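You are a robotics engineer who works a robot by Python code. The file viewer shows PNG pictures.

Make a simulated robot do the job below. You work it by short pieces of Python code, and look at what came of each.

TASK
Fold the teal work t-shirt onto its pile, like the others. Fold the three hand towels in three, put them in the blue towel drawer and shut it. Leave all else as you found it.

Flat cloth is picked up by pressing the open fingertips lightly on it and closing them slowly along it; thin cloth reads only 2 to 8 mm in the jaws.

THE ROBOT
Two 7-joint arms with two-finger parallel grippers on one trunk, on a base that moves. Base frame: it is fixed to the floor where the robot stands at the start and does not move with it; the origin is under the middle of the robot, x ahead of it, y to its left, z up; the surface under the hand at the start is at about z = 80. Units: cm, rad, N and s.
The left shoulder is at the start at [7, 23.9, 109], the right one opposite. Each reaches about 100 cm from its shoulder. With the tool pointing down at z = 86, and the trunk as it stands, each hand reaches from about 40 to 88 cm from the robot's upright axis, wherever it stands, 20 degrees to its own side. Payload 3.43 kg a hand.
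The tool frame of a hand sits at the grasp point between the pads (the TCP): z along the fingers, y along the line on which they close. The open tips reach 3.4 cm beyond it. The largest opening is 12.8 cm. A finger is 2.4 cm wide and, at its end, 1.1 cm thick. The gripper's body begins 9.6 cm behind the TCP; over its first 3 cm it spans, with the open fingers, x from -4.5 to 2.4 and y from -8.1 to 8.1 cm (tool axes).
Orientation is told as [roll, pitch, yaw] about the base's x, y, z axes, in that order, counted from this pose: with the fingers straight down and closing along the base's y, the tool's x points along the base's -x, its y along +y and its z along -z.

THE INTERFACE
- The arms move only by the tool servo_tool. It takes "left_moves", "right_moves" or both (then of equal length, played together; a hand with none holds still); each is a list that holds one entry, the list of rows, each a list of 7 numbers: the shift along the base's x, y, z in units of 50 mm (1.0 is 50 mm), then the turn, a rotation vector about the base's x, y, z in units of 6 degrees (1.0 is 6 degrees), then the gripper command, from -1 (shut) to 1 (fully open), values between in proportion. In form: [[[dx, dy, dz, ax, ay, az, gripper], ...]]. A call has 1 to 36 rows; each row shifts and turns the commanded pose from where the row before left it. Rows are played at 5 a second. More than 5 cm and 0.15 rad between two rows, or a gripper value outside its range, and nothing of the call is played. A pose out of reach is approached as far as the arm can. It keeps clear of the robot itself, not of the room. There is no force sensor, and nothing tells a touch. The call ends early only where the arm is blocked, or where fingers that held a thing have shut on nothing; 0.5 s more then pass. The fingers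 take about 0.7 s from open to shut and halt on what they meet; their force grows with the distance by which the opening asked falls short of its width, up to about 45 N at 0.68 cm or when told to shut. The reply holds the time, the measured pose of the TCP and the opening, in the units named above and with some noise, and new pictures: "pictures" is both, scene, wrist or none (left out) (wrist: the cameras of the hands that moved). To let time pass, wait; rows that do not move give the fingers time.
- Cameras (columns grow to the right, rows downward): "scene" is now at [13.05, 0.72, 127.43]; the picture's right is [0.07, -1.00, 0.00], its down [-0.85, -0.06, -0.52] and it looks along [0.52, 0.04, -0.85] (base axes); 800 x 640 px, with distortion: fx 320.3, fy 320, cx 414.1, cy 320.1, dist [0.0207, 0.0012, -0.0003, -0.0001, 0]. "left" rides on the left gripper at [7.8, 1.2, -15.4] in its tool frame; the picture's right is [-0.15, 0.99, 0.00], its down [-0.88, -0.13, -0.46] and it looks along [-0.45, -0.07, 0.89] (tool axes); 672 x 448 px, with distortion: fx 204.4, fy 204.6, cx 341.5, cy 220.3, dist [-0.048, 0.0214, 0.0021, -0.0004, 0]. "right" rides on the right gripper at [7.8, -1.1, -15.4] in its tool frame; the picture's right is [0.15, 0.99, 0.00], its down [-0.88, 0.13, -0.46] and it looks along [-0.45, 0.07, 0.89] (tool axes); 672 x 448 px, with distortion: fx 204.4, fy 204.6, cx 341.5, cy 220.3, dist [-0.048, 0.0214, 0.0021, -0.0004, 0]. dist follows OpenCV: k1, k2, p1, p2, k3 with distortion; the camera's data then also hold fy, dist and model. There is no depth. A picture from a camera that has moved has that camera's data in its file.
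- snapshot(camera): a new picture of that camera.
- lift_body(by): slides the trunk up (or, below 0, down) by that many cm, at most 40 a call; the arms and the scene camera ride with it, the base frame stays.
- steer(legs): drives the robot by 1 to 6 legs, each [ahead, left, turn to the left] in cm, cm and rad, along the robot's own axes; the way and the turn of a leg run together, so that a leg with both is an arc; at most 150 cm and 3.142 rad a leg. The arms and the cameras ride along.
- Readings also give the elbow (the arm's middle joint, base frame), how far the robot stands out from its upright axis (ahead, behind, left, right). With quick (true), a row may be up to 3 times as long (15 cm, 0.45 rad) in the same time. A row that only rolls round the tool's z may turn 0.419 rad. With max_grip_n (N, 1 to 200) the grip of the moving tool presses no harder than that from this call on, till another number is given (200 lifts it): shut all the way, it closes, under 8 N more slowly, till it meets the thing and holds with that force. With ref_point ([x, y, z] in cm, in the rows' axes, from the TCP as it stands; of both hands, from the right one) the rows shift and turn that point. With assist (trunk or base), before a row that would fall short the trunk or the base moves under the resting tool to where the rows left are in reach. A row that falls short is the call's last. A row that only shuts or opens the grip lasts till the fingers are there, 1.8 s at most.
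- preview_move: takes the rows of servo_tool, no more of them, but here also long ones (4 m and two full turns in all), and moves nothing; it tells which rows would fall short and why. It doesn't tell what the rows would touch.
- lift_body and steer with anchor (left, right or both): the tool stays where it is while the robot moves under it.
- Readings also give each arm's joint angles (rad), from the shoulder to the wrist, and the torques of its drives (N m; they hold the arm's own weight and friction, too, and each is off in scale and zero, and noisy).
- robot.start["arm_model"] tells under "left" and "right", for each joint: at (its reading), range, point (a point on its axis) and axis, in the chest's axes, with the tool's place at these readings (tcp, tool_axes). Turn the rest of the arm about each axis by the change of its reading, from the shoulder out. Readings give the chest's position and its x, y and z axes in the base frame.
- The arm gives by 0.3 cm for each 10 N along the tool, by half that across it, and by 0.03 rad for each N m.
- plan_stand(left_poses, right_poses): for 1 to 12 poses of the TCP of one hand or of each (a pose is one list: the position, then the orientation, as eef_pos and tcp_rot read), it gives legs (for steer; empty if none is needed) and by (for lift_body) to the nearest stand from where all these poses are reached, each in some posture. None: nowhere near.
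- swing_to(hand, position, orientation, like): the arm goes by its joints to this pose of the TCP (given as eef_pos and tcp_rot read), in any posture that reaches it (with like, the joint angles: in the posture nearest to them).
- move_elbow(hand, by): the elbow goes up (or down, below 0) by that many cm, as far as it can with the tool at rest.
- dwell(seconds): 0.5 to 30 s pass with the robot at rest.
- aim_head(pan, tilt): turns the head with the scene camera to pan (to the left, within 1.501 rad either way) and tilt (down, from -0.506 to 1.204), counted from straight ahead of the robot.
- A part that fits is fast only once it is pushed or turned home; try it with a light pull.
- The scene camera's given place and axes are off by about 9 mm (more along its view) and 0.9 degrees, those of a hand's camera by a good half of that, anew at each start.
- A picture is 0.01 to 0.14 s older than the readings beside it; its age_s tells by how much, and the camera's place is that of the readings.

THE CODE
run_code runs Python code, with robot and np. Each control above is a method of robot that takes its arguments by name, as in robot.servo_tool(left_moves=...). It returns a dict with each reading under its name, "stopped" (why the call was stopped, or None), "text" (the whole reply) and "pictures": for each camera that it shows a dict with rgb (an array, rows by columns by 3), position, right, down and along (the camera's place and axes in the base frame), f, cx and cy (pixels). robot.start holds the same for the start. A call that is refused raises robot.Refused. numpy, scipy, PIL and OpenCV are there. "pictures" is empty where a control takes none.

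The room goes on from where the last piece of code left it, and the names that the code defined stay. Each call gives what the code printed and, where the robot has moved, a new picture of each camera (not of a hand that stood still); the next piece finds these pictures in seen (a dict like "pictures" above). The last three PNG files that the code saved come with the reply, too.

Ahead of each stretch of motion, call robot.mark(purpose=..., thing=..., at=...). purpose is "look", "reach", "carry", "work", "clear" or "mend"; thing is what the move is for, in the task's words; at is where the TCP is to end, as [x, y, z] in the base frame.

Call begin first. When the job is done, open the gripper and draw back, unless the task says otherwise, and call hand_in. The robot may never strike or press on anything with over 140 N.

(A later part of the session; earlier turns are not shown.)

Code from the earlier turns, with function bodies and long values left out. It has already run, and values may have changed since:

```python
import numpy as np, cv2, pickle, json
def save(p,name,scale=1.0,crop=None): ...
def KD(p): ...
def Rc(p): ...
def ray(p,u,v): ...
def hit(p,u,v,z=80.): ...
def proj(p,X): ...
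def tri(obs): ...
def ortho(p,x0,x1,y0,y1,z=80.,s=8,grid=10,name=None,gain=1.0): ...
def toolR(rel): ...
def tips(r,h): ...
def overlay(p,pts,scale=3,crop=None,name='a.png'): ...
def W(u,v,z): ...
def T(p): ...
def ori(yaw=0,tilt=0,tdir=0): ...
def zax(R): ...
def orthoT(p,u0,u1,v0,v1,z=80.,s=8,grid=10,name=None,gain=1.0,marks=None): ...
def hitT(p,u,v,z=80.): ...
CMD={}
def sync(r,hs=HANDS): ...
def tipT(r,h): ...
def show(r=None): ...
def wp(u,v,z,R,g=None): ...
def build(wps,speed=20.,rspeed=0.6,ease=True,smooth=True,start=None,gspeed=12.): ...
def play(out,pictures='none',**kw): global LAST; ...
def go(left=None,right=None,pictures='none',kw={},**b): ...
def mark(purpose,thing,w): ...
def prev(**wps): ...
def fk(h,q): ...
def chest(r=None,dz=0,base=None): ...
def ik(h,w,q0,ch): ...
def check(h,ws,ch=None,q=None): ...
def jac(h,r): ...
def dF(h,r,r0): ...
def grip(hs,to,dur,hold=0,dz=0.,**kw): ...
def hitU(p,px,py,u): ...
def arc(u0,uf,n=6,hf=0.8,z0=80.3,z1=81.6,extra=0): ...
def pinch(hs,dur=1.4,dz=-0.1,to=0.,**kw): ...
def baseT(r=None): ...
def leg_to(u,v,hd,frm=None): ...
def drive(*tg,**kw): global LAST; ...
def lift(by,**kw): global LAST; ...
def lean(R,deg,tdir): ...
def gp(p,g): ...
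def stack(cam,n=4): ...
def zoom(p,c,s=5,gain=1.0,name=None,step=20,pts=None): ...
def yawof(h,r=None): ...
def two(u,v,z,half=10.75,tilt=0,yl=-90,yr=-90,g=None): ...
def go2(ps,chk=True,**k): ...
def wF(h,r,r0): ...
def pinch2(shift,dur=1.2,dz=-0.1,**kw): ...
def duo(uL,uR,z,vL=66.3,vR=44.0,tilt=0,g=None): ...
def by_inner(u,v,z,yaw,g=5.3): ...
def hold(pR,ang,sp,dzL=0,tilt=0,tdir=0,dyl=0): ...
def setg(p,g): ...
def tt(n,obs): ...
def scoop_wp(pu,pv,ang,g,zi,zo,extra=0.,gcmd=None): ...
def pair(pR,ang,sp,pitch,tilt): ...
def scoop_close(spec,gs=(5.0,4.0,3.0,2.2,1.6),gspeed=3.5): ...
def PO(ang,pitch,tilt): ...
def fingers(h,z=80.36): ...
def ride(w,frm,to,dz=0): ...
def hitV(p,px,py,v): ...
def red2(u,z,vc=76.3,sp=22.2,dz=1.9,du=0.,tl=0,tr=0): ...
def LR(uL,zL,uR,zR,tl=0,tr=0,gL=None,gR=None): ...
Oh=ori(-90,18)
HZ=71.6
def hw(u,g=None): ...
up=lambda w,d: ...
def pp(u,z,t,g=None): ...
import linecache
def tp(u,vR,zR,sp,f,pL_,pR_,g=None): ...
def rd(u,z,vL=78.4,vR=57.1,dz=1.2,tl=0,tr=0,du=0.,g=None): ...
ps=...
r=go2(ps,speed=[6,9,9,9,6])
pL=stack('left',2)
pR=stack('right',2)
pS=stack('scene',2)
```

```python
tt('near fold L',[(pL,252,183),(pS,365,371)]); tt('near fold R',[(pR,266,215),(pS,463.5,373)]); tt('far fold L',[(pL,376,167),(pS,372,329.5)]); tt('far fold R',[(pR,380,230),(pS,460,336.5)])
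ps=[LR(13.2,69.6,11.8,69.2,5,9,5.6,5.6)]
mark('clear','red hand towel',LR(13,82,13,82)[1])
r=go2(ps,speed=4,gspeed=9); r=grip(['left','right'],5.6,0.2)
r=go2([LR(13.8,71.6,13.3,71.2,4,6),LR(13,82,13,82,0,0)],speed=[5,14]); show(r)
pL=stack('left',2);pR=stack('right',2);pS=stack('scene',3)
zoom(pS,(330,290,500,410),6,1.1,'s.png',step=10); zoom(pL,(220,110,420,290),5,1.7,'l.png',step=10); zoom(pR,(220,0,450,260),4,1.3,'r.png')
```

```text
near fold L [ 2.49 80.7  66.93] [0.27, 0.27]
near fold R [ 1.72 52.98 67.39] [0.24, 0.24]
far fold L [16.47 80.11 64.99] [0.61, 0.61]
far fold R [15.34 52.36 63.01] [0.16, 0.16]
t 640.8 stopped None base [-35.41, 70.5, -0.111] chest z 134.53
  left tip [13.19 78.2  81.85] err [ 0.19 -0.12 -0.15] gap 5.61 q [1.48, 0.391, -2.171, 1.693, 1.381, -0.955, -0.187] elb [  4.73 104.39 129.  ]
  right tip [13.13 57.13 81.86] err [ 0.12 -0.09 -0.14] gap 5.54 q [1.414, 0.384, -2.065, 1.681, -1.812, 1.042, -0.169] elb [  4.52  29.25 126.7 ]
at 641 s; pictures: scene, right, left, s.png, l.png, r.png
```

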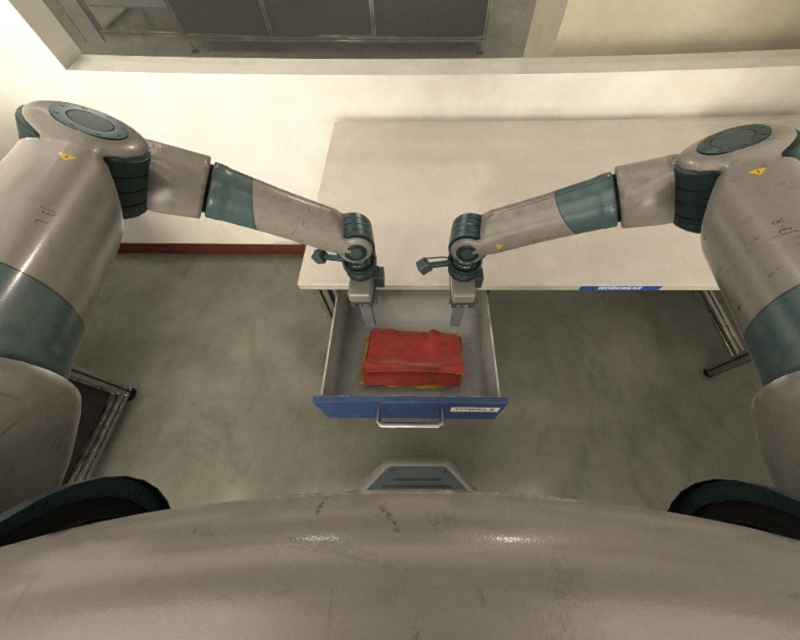

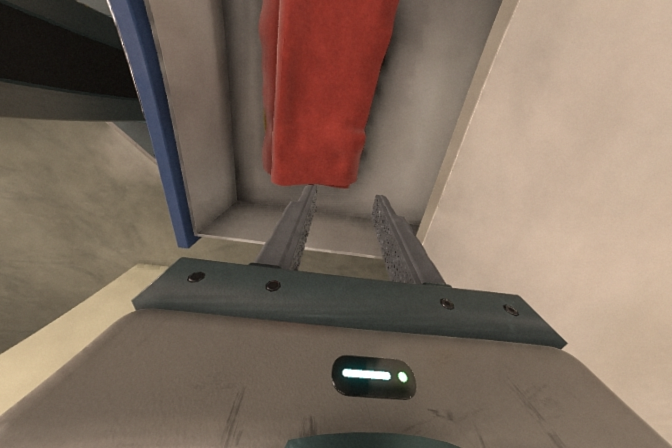

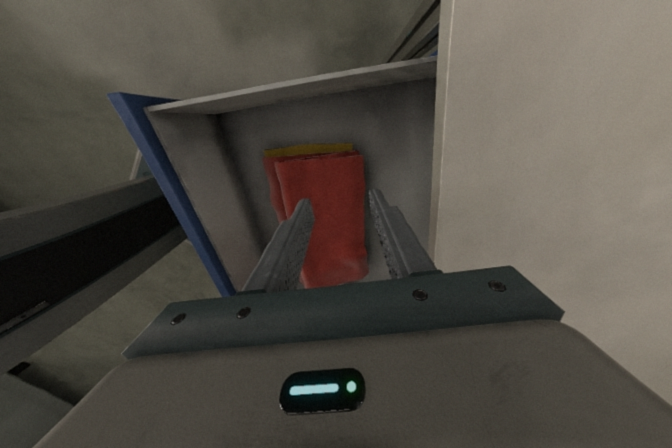

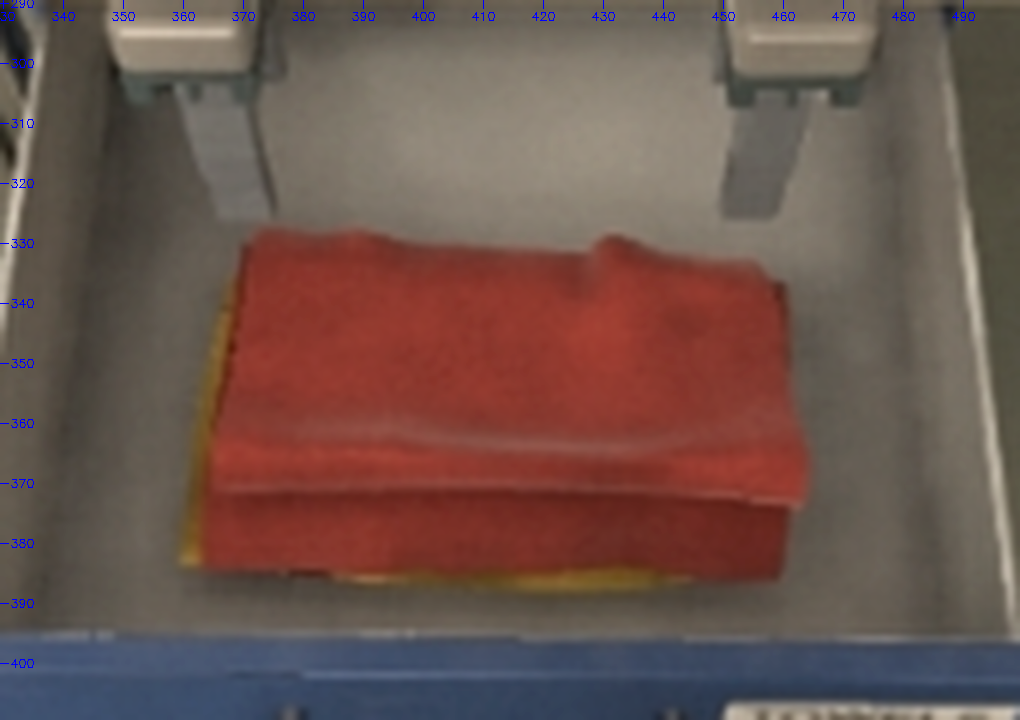

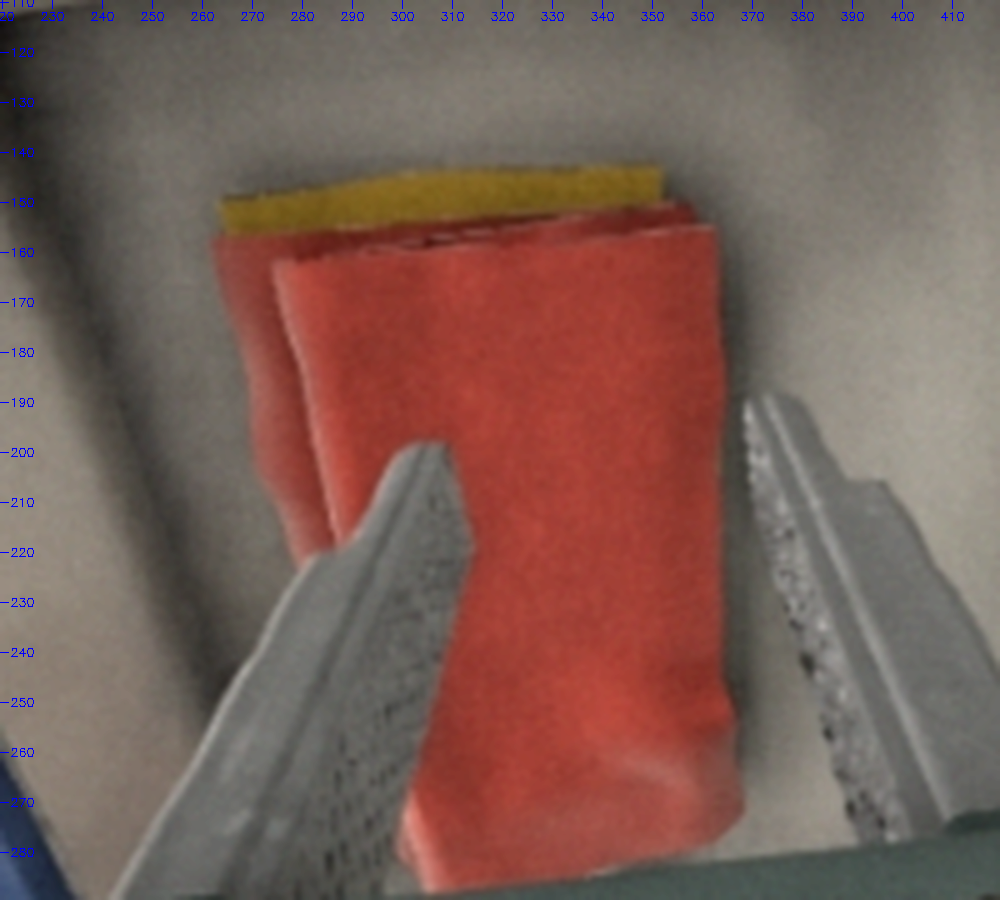

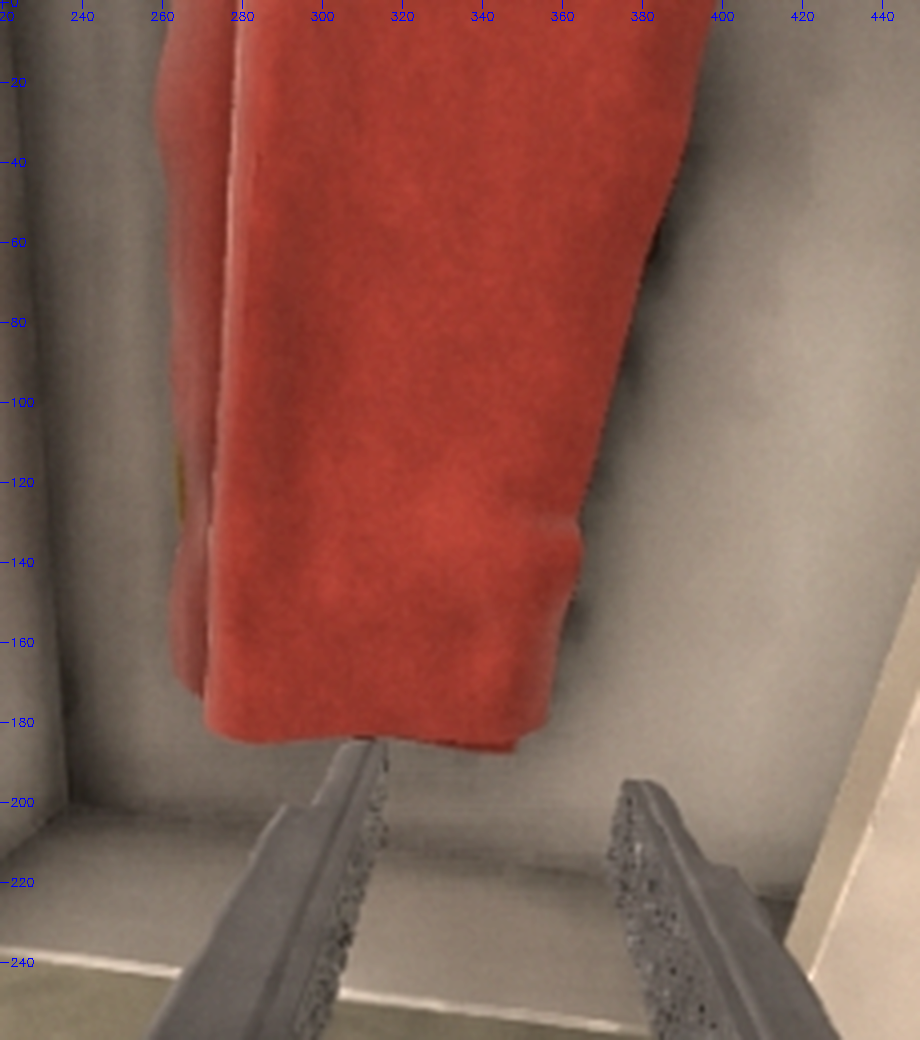

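```python
tt('near fold L',[(pL,274,163),(pS,365,371)]); tt('hem L',[(pL,362,155),(pS,372,328)]); tt('bump',[(pR,364,135),(pS,431,329),(pL,366,254)]); tt('hem R',[(pR,355,181),(pS,457,334)])
print('HZ',HZ)
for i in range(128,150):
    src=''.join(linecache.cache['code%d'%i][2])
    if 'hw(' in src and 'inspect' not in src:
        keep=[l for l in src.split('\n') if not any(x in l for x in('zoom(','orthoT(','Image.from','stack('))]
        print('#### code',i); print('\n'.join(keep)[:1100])
zoom(pS,(360,395,460,440),10,1.1,'s.png',step=10,pts=[(-12.6,61,71.6),(-12.6,66,71.6),(-12.6,75,71.6)])
```

```text
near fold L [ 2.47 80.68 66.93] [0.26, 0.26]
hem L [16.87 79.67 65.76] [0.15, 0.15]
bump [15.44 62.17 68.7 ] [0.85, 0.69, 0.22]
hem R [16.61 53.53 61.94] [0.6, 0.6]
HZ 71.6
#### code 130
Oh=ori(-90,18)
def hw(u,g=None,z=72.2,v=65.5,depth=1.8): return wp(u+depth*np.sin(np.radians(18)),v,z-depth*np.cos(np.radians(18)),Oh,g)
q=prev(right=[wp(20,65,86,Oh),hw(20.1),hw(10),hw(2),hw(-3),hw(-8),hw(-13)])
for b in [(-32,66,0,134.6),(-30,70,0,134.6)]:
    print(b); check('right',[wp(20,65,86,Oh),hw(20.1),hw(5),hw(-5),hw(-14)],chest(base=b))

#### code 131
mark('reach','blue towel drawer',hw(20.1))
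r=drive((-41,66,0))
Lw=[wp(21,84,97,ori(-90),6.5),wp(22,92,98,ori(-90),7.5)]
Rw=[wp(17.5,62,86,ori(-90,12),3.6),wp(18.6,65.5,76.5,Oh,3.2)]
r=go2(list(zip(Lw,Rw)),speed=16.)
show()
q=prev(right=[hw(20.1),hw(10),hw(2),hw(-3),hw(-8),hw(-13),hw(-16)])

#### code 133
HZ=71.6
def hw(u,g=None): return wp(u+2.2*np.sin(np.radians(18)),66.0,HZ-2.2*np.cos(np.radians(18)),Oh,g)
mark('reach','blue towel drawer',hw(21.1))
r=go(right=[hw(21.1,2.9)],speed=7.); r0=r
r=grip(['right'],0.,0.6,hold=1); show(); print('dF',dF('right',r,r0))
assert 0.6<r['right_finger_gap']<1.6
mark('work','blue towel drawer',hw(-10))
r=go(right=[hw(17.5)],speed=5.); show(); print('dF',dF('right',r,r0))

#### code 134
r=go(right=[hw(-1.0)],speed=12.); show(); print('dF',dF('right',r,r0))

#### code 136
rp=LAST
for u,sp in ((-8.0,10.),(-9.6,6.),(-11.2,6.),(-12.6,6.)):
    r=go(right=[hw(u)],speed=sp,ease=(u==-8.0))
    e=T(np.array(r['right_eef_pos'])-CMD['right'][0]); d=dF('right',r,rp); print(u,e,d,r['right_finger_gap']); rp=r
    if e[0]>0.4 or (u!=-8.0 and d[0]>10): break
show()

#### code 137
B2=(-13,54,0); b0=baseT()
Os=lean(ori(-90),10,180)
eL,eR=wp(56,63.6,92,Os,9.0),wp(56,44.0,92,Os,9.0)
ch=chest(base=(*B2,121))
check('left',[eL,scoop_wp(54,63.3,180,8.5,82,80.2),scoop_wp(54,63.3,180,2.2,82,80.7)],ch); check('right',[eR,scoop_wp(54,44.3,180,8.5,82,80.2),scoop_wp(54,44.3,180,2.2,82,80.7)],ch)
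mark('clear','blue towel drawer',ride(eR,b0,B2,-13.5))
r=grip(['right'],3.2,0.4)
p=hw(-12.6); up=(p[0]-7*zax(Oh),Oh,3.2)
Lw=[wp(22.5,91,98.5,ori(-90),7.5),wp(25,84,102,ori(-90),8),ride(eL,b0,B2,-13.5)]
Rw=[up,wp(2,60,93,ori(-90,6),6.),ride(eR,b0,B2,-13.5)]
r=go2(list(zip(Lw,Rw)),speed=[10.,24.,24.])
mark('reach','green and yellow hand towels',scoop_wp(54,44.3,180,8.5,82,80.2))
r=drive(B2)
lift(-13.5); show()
at 641 s; pictures: s.png
```

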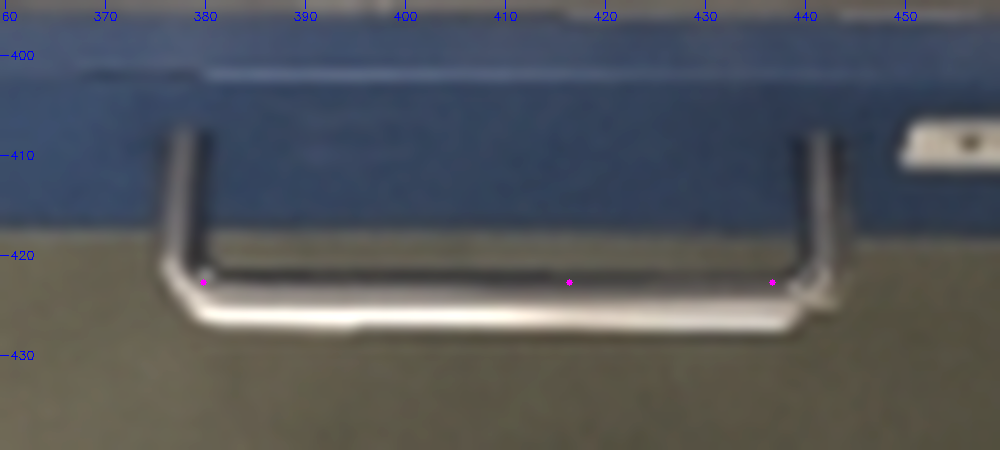

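```python
p=hw(-12.7); pre=(p[0]-7*zax(Oh),Oh,3.2)
Lw=[wp(11,84,88,ori(-90),6),wp(8,94,96,ori(-90),7.5),wp(8,95,97,ori(-90),7.5)]
Rw=[wp(2,60.5,85,ori(-90,7),4.5),wp(-12.5,65.3,82,ori(-90,16),3.3),pre]
q=prev(right=Rw+[hw(-12.7),hw(0),hw(12),hw(21.6)]); assert 'every row' in q['text']
mark('reach','blue towel drawer handle',hw(-12.7))
r=go2(list(zip(Lw,Rw)),speed=[20,20,10]); show(r)
pR=stack('right',2)
zoom(pR,(260,60,440,260),5,1.2,'r.png',step=10,pts=[(-12.6,62,71.6),(-12.6,66,71.6),(-12.6,70,71.6),(-12.6,74,71.6)])
```

```text
every row is in reach
t 644.4 stopped None base [-35.41, 70.5, -0.111] chest z 134.6
  left tip [ 8.18 94.97 96.88] err [ 0.18 -0.05 -0.12] gap 7.59 q [1.785, 0.873, -2.178, 2.089, 1.464, -1.121, -0.374] elb [ -6.26 121.62 139.1 ]
  right tip [-14.    66.01  76.06] err [ 0.2  -0.01 -0.1 ] gap 3.15 q [1.04, 0.054, -2.292, 2.171, -2.649, 1.606, 0.866] elb [  0.36  42.78 111.1 ]
at 644 s; pictures: scene, right, left, r.png
```

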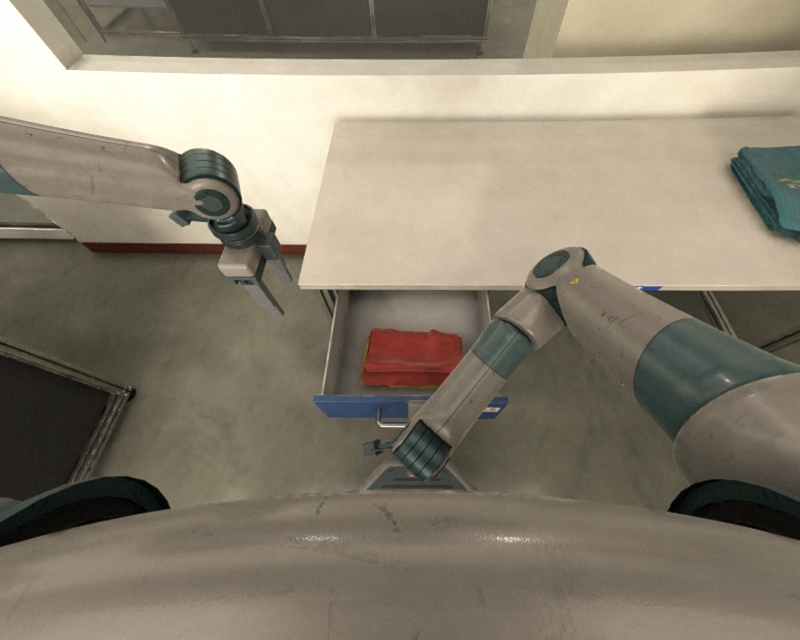

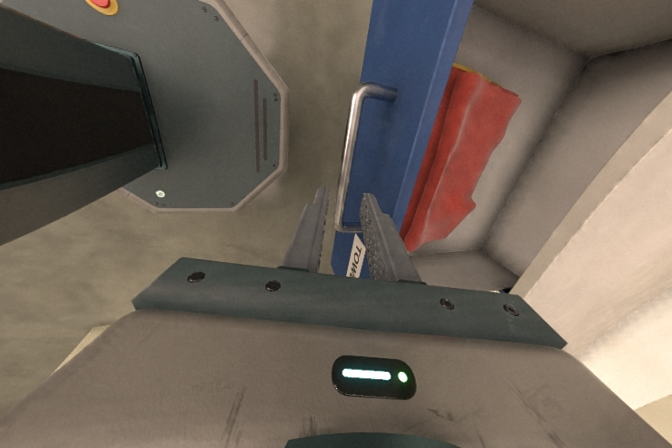

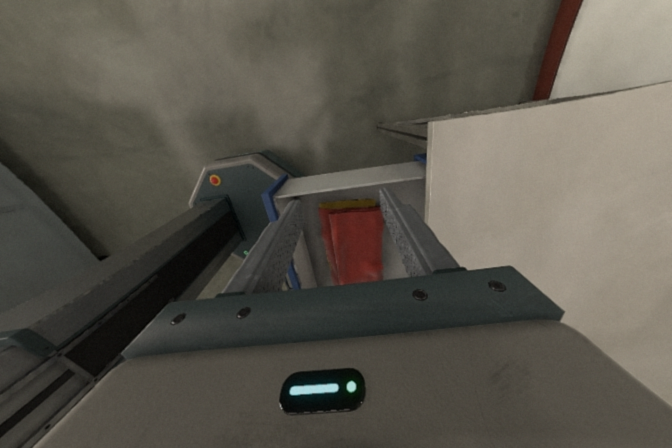

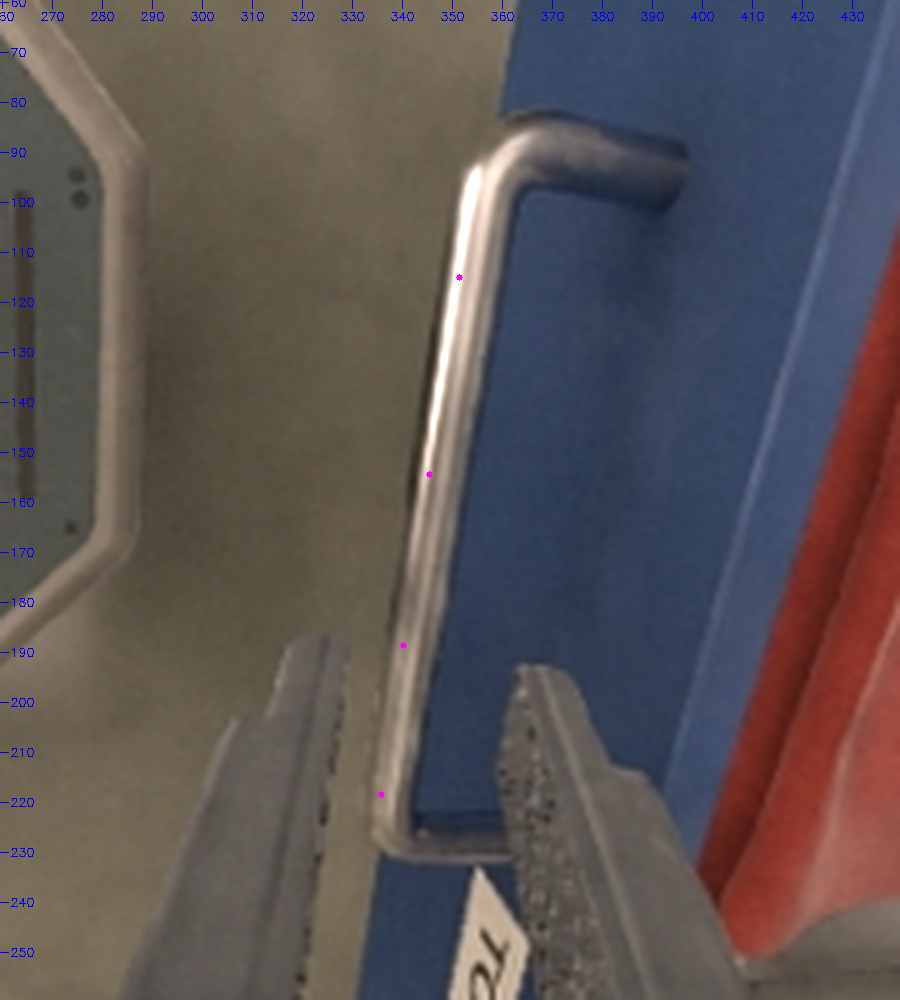

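```python
r=go(right=[hw(-12.65,2.9)],speed=8.); r0=r
r=grip(['right'],0.,0.4,hold=0); print('gap',r['right_finger_gap'])
assert 0.9<r['right_finger_gap']<1.7
mark('work','blue towel drawer',hw(21.1))
r=go(right=[hw(15),hw(19.8)],speed=[13.,6.]); rp=r
e=T(np.array(r['right_eef_pos'])-CMD['right'][0]); print(19.8,e,r['right_finger_gap'])
for u in (21.0,21.5,22.0):
    r=go(right=[hw(u)],speed=2.5,ease=False)
    e=T(np.array(r['right_eef_pos'])-CMD['right'][0]); d=dF('right',r,rp); print(u,e,d,r['right_finger_gap'])
    if e[0]<-0.35: break
show(r)
pR=stack('right',2);pS=stack('scene',2)
zoom(pR,(260,20,520,280),4,1.3,'r.png'); zoom(pS,(290,240,530,340),4,1.2,'s.png')
```

```text
gap 1.36
19.8 [ 0.09 -0.19 -0.14] 1.36
21.0 [-0.06 -0.19 -0.13] [-5.22 -1.4   2.46] 1.36
21.5 [-0.56 -0.19 -0.13] [-16.1   -2.71   2.89] 1.36
t 652.6 stopped None base [-35.43, 70.5, -0.111] chest z 134.46
  left tip [ 8.06 94.9  96.94] err [ 0.04 -0.11 -0.06] gap 7.59 q [1.787, 0.873, -2.178, 2.089, 1.468, -1.122, -0.375] elb [ -6.36 121.61 139.  ]
  right tip [21.59 65.81 69.37] err [-0.57 -0.13 -0.13] gap 1.36 q [1.21, 0.075, -2.187, 1.213, -2.154, 0.827, 0.019] elb [  3.95  42.06 117.6 ]
at 653 s; pictures: scene, right, r.png, s.png
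```

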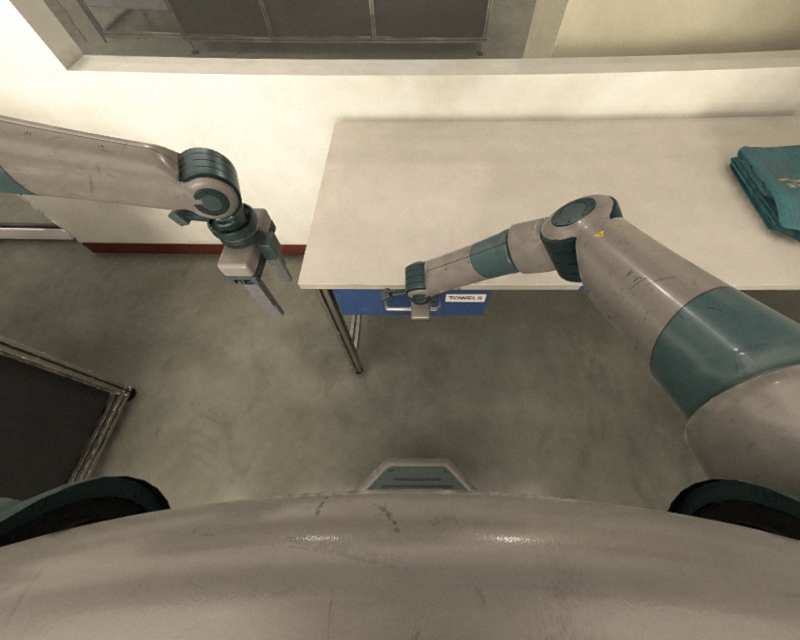

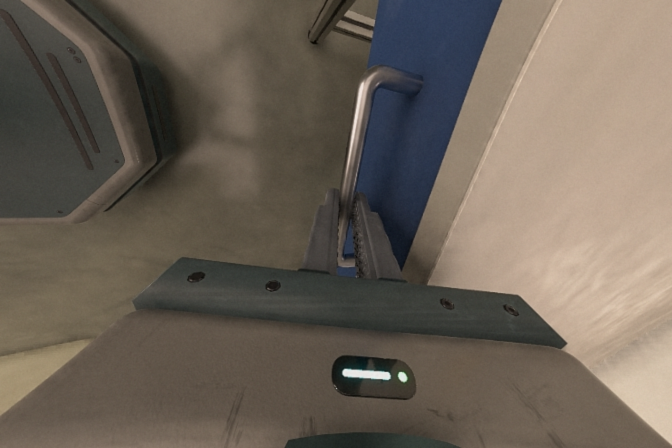

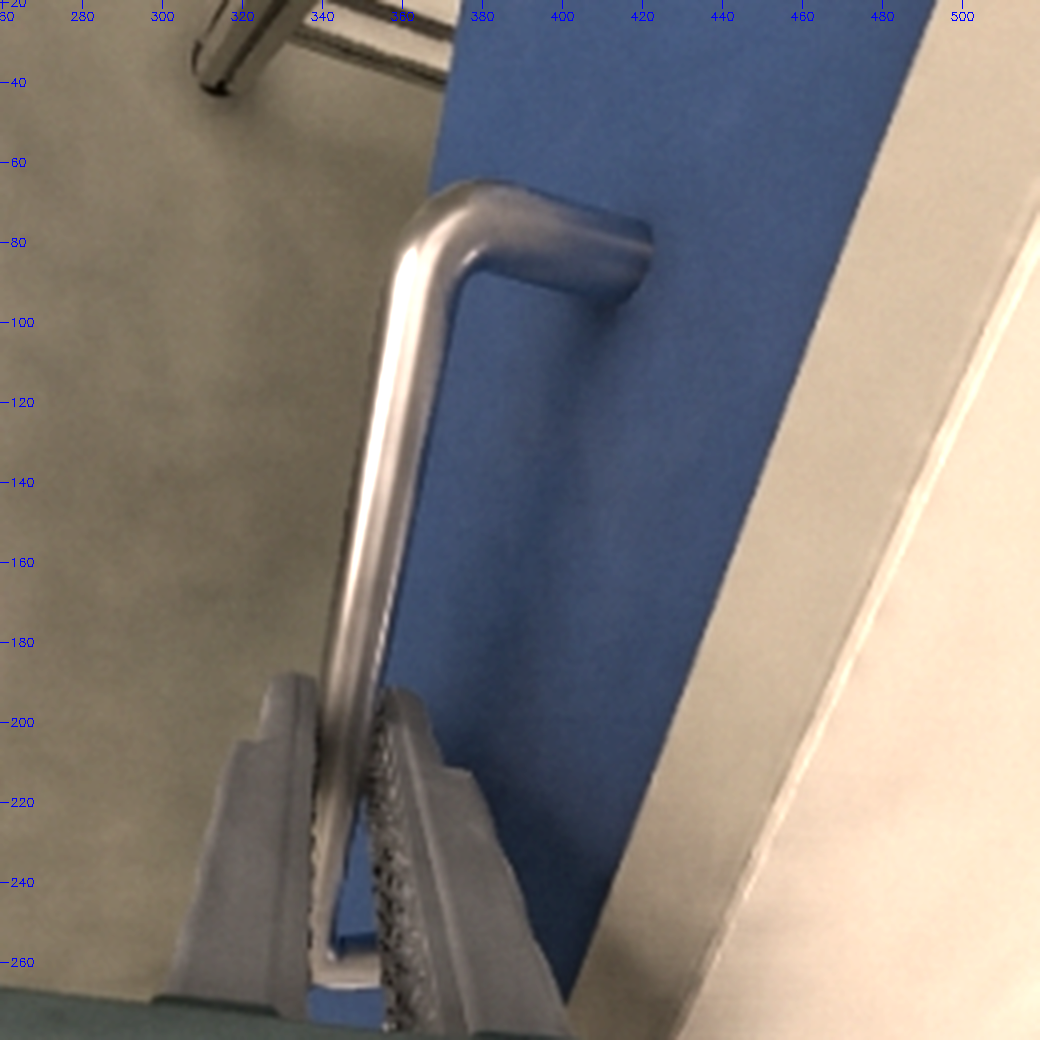

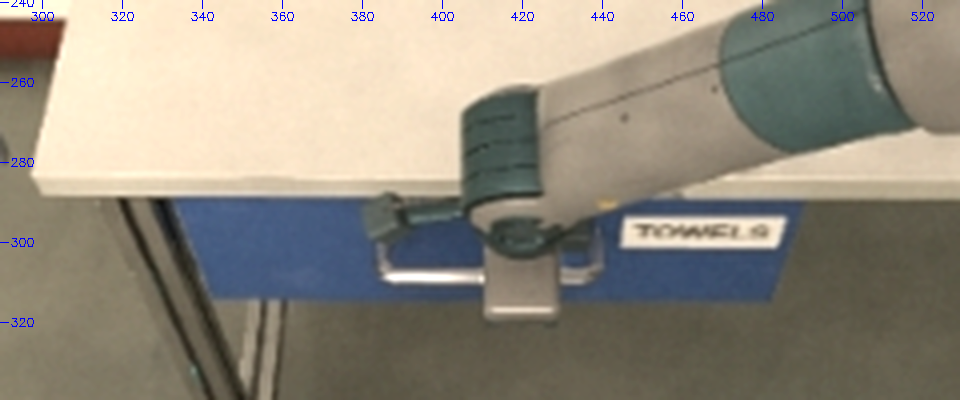

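```python
p=hw(20.95); out_=(p[0]-7*zax(Oh),Oh,3.0); rest=wp(2,48,96,ori(-90,4),7.5)
q=prev(right=[out_,wp(12,61,85,ori(-90,12)),rest]); assert 'every row' in q['text']
mark('clear','blue towel drawer',rest)
r=go(right=[hw(20.95,2.9)],speed=3.,gspeed=7.,ease=False); r=grip(['right'],2.9,0.2)
r=go(right=[out_,wp(12,61,85,ori(-90,12),5.),rest],speed=[9.,18.,20.]); show(r)
pS=stack('scene',3)
zoom(pS,(290,240,530,340),4,1.2,'s.png',pts=[(21.0,61,71.6),(21.0,68,71.6),(21.0,75,71.6)]); zoom(pS,(640,110,800,270),5,1.2,'t.png')
```

```text
every row is in reach
t 658.3 stopped None base [-35.41, 70.5, -0.111] chest z 134.59
  left tip [ 8.18 94.87 96.89] err [ 0.16 -0.15 -0.11] gap 7.59 q [1.789, 0.873, -2.183, 2.091, 1.464, -1.117, -0.374] elb [ -6.26 121.62 139.2 ]
  right tip [ 2.16 47.96 95.85] err [ 0.16 -0.07 -0.15] gap 7.61 q [1.738, 0.681, -2.183, 2.316, -1.913, 1.115, 0.122] elb [ -0.7   17.82 138.6 ]
at 658 s; pictures: scene, right, s.png, t.png
```

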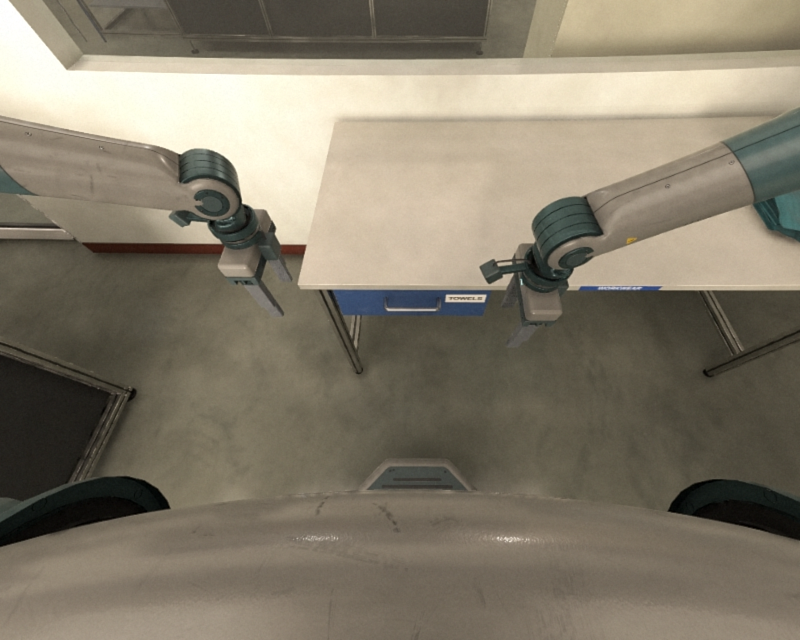

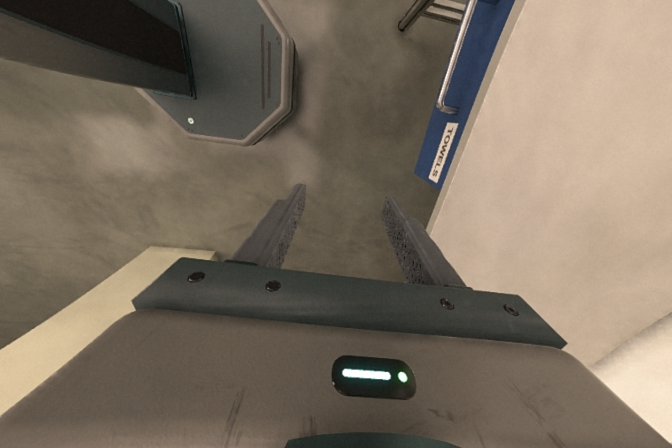

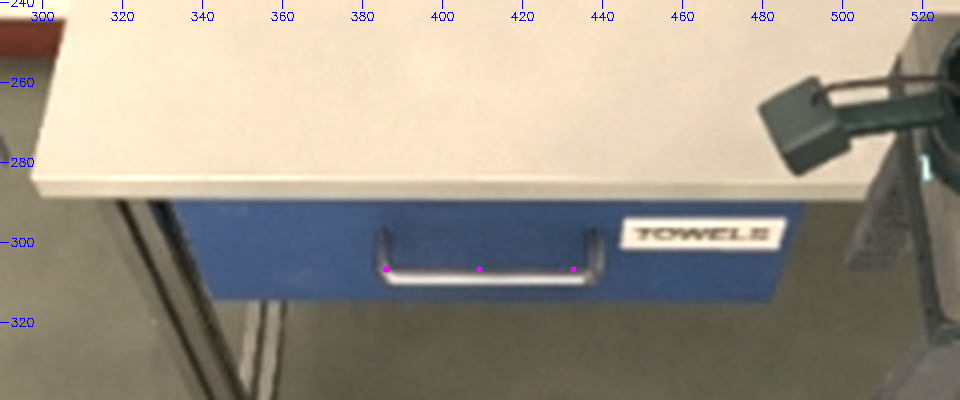

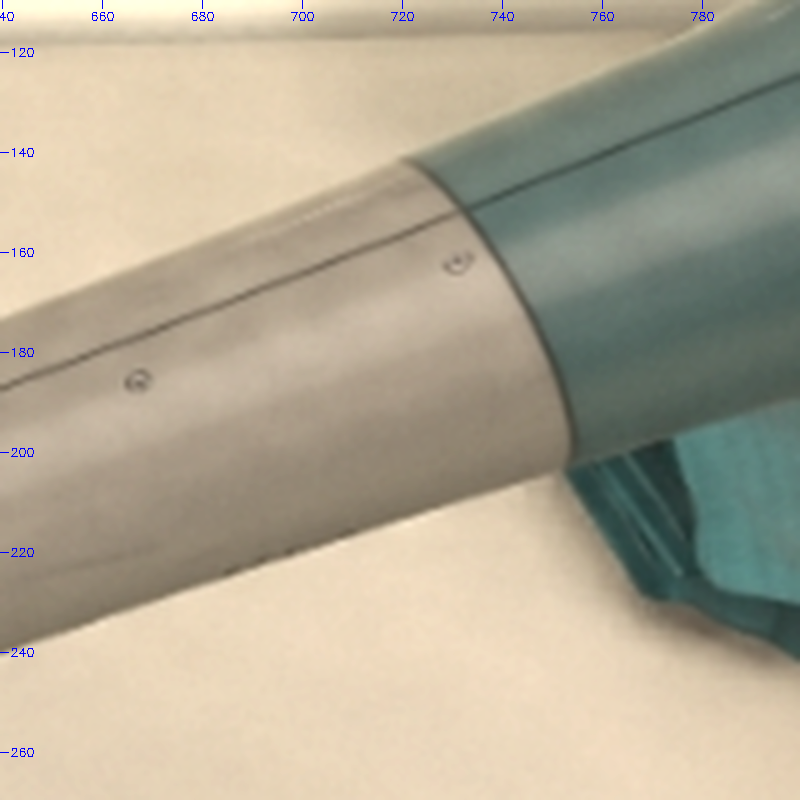

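Request:
hand_in()

```text
Handed in.
```

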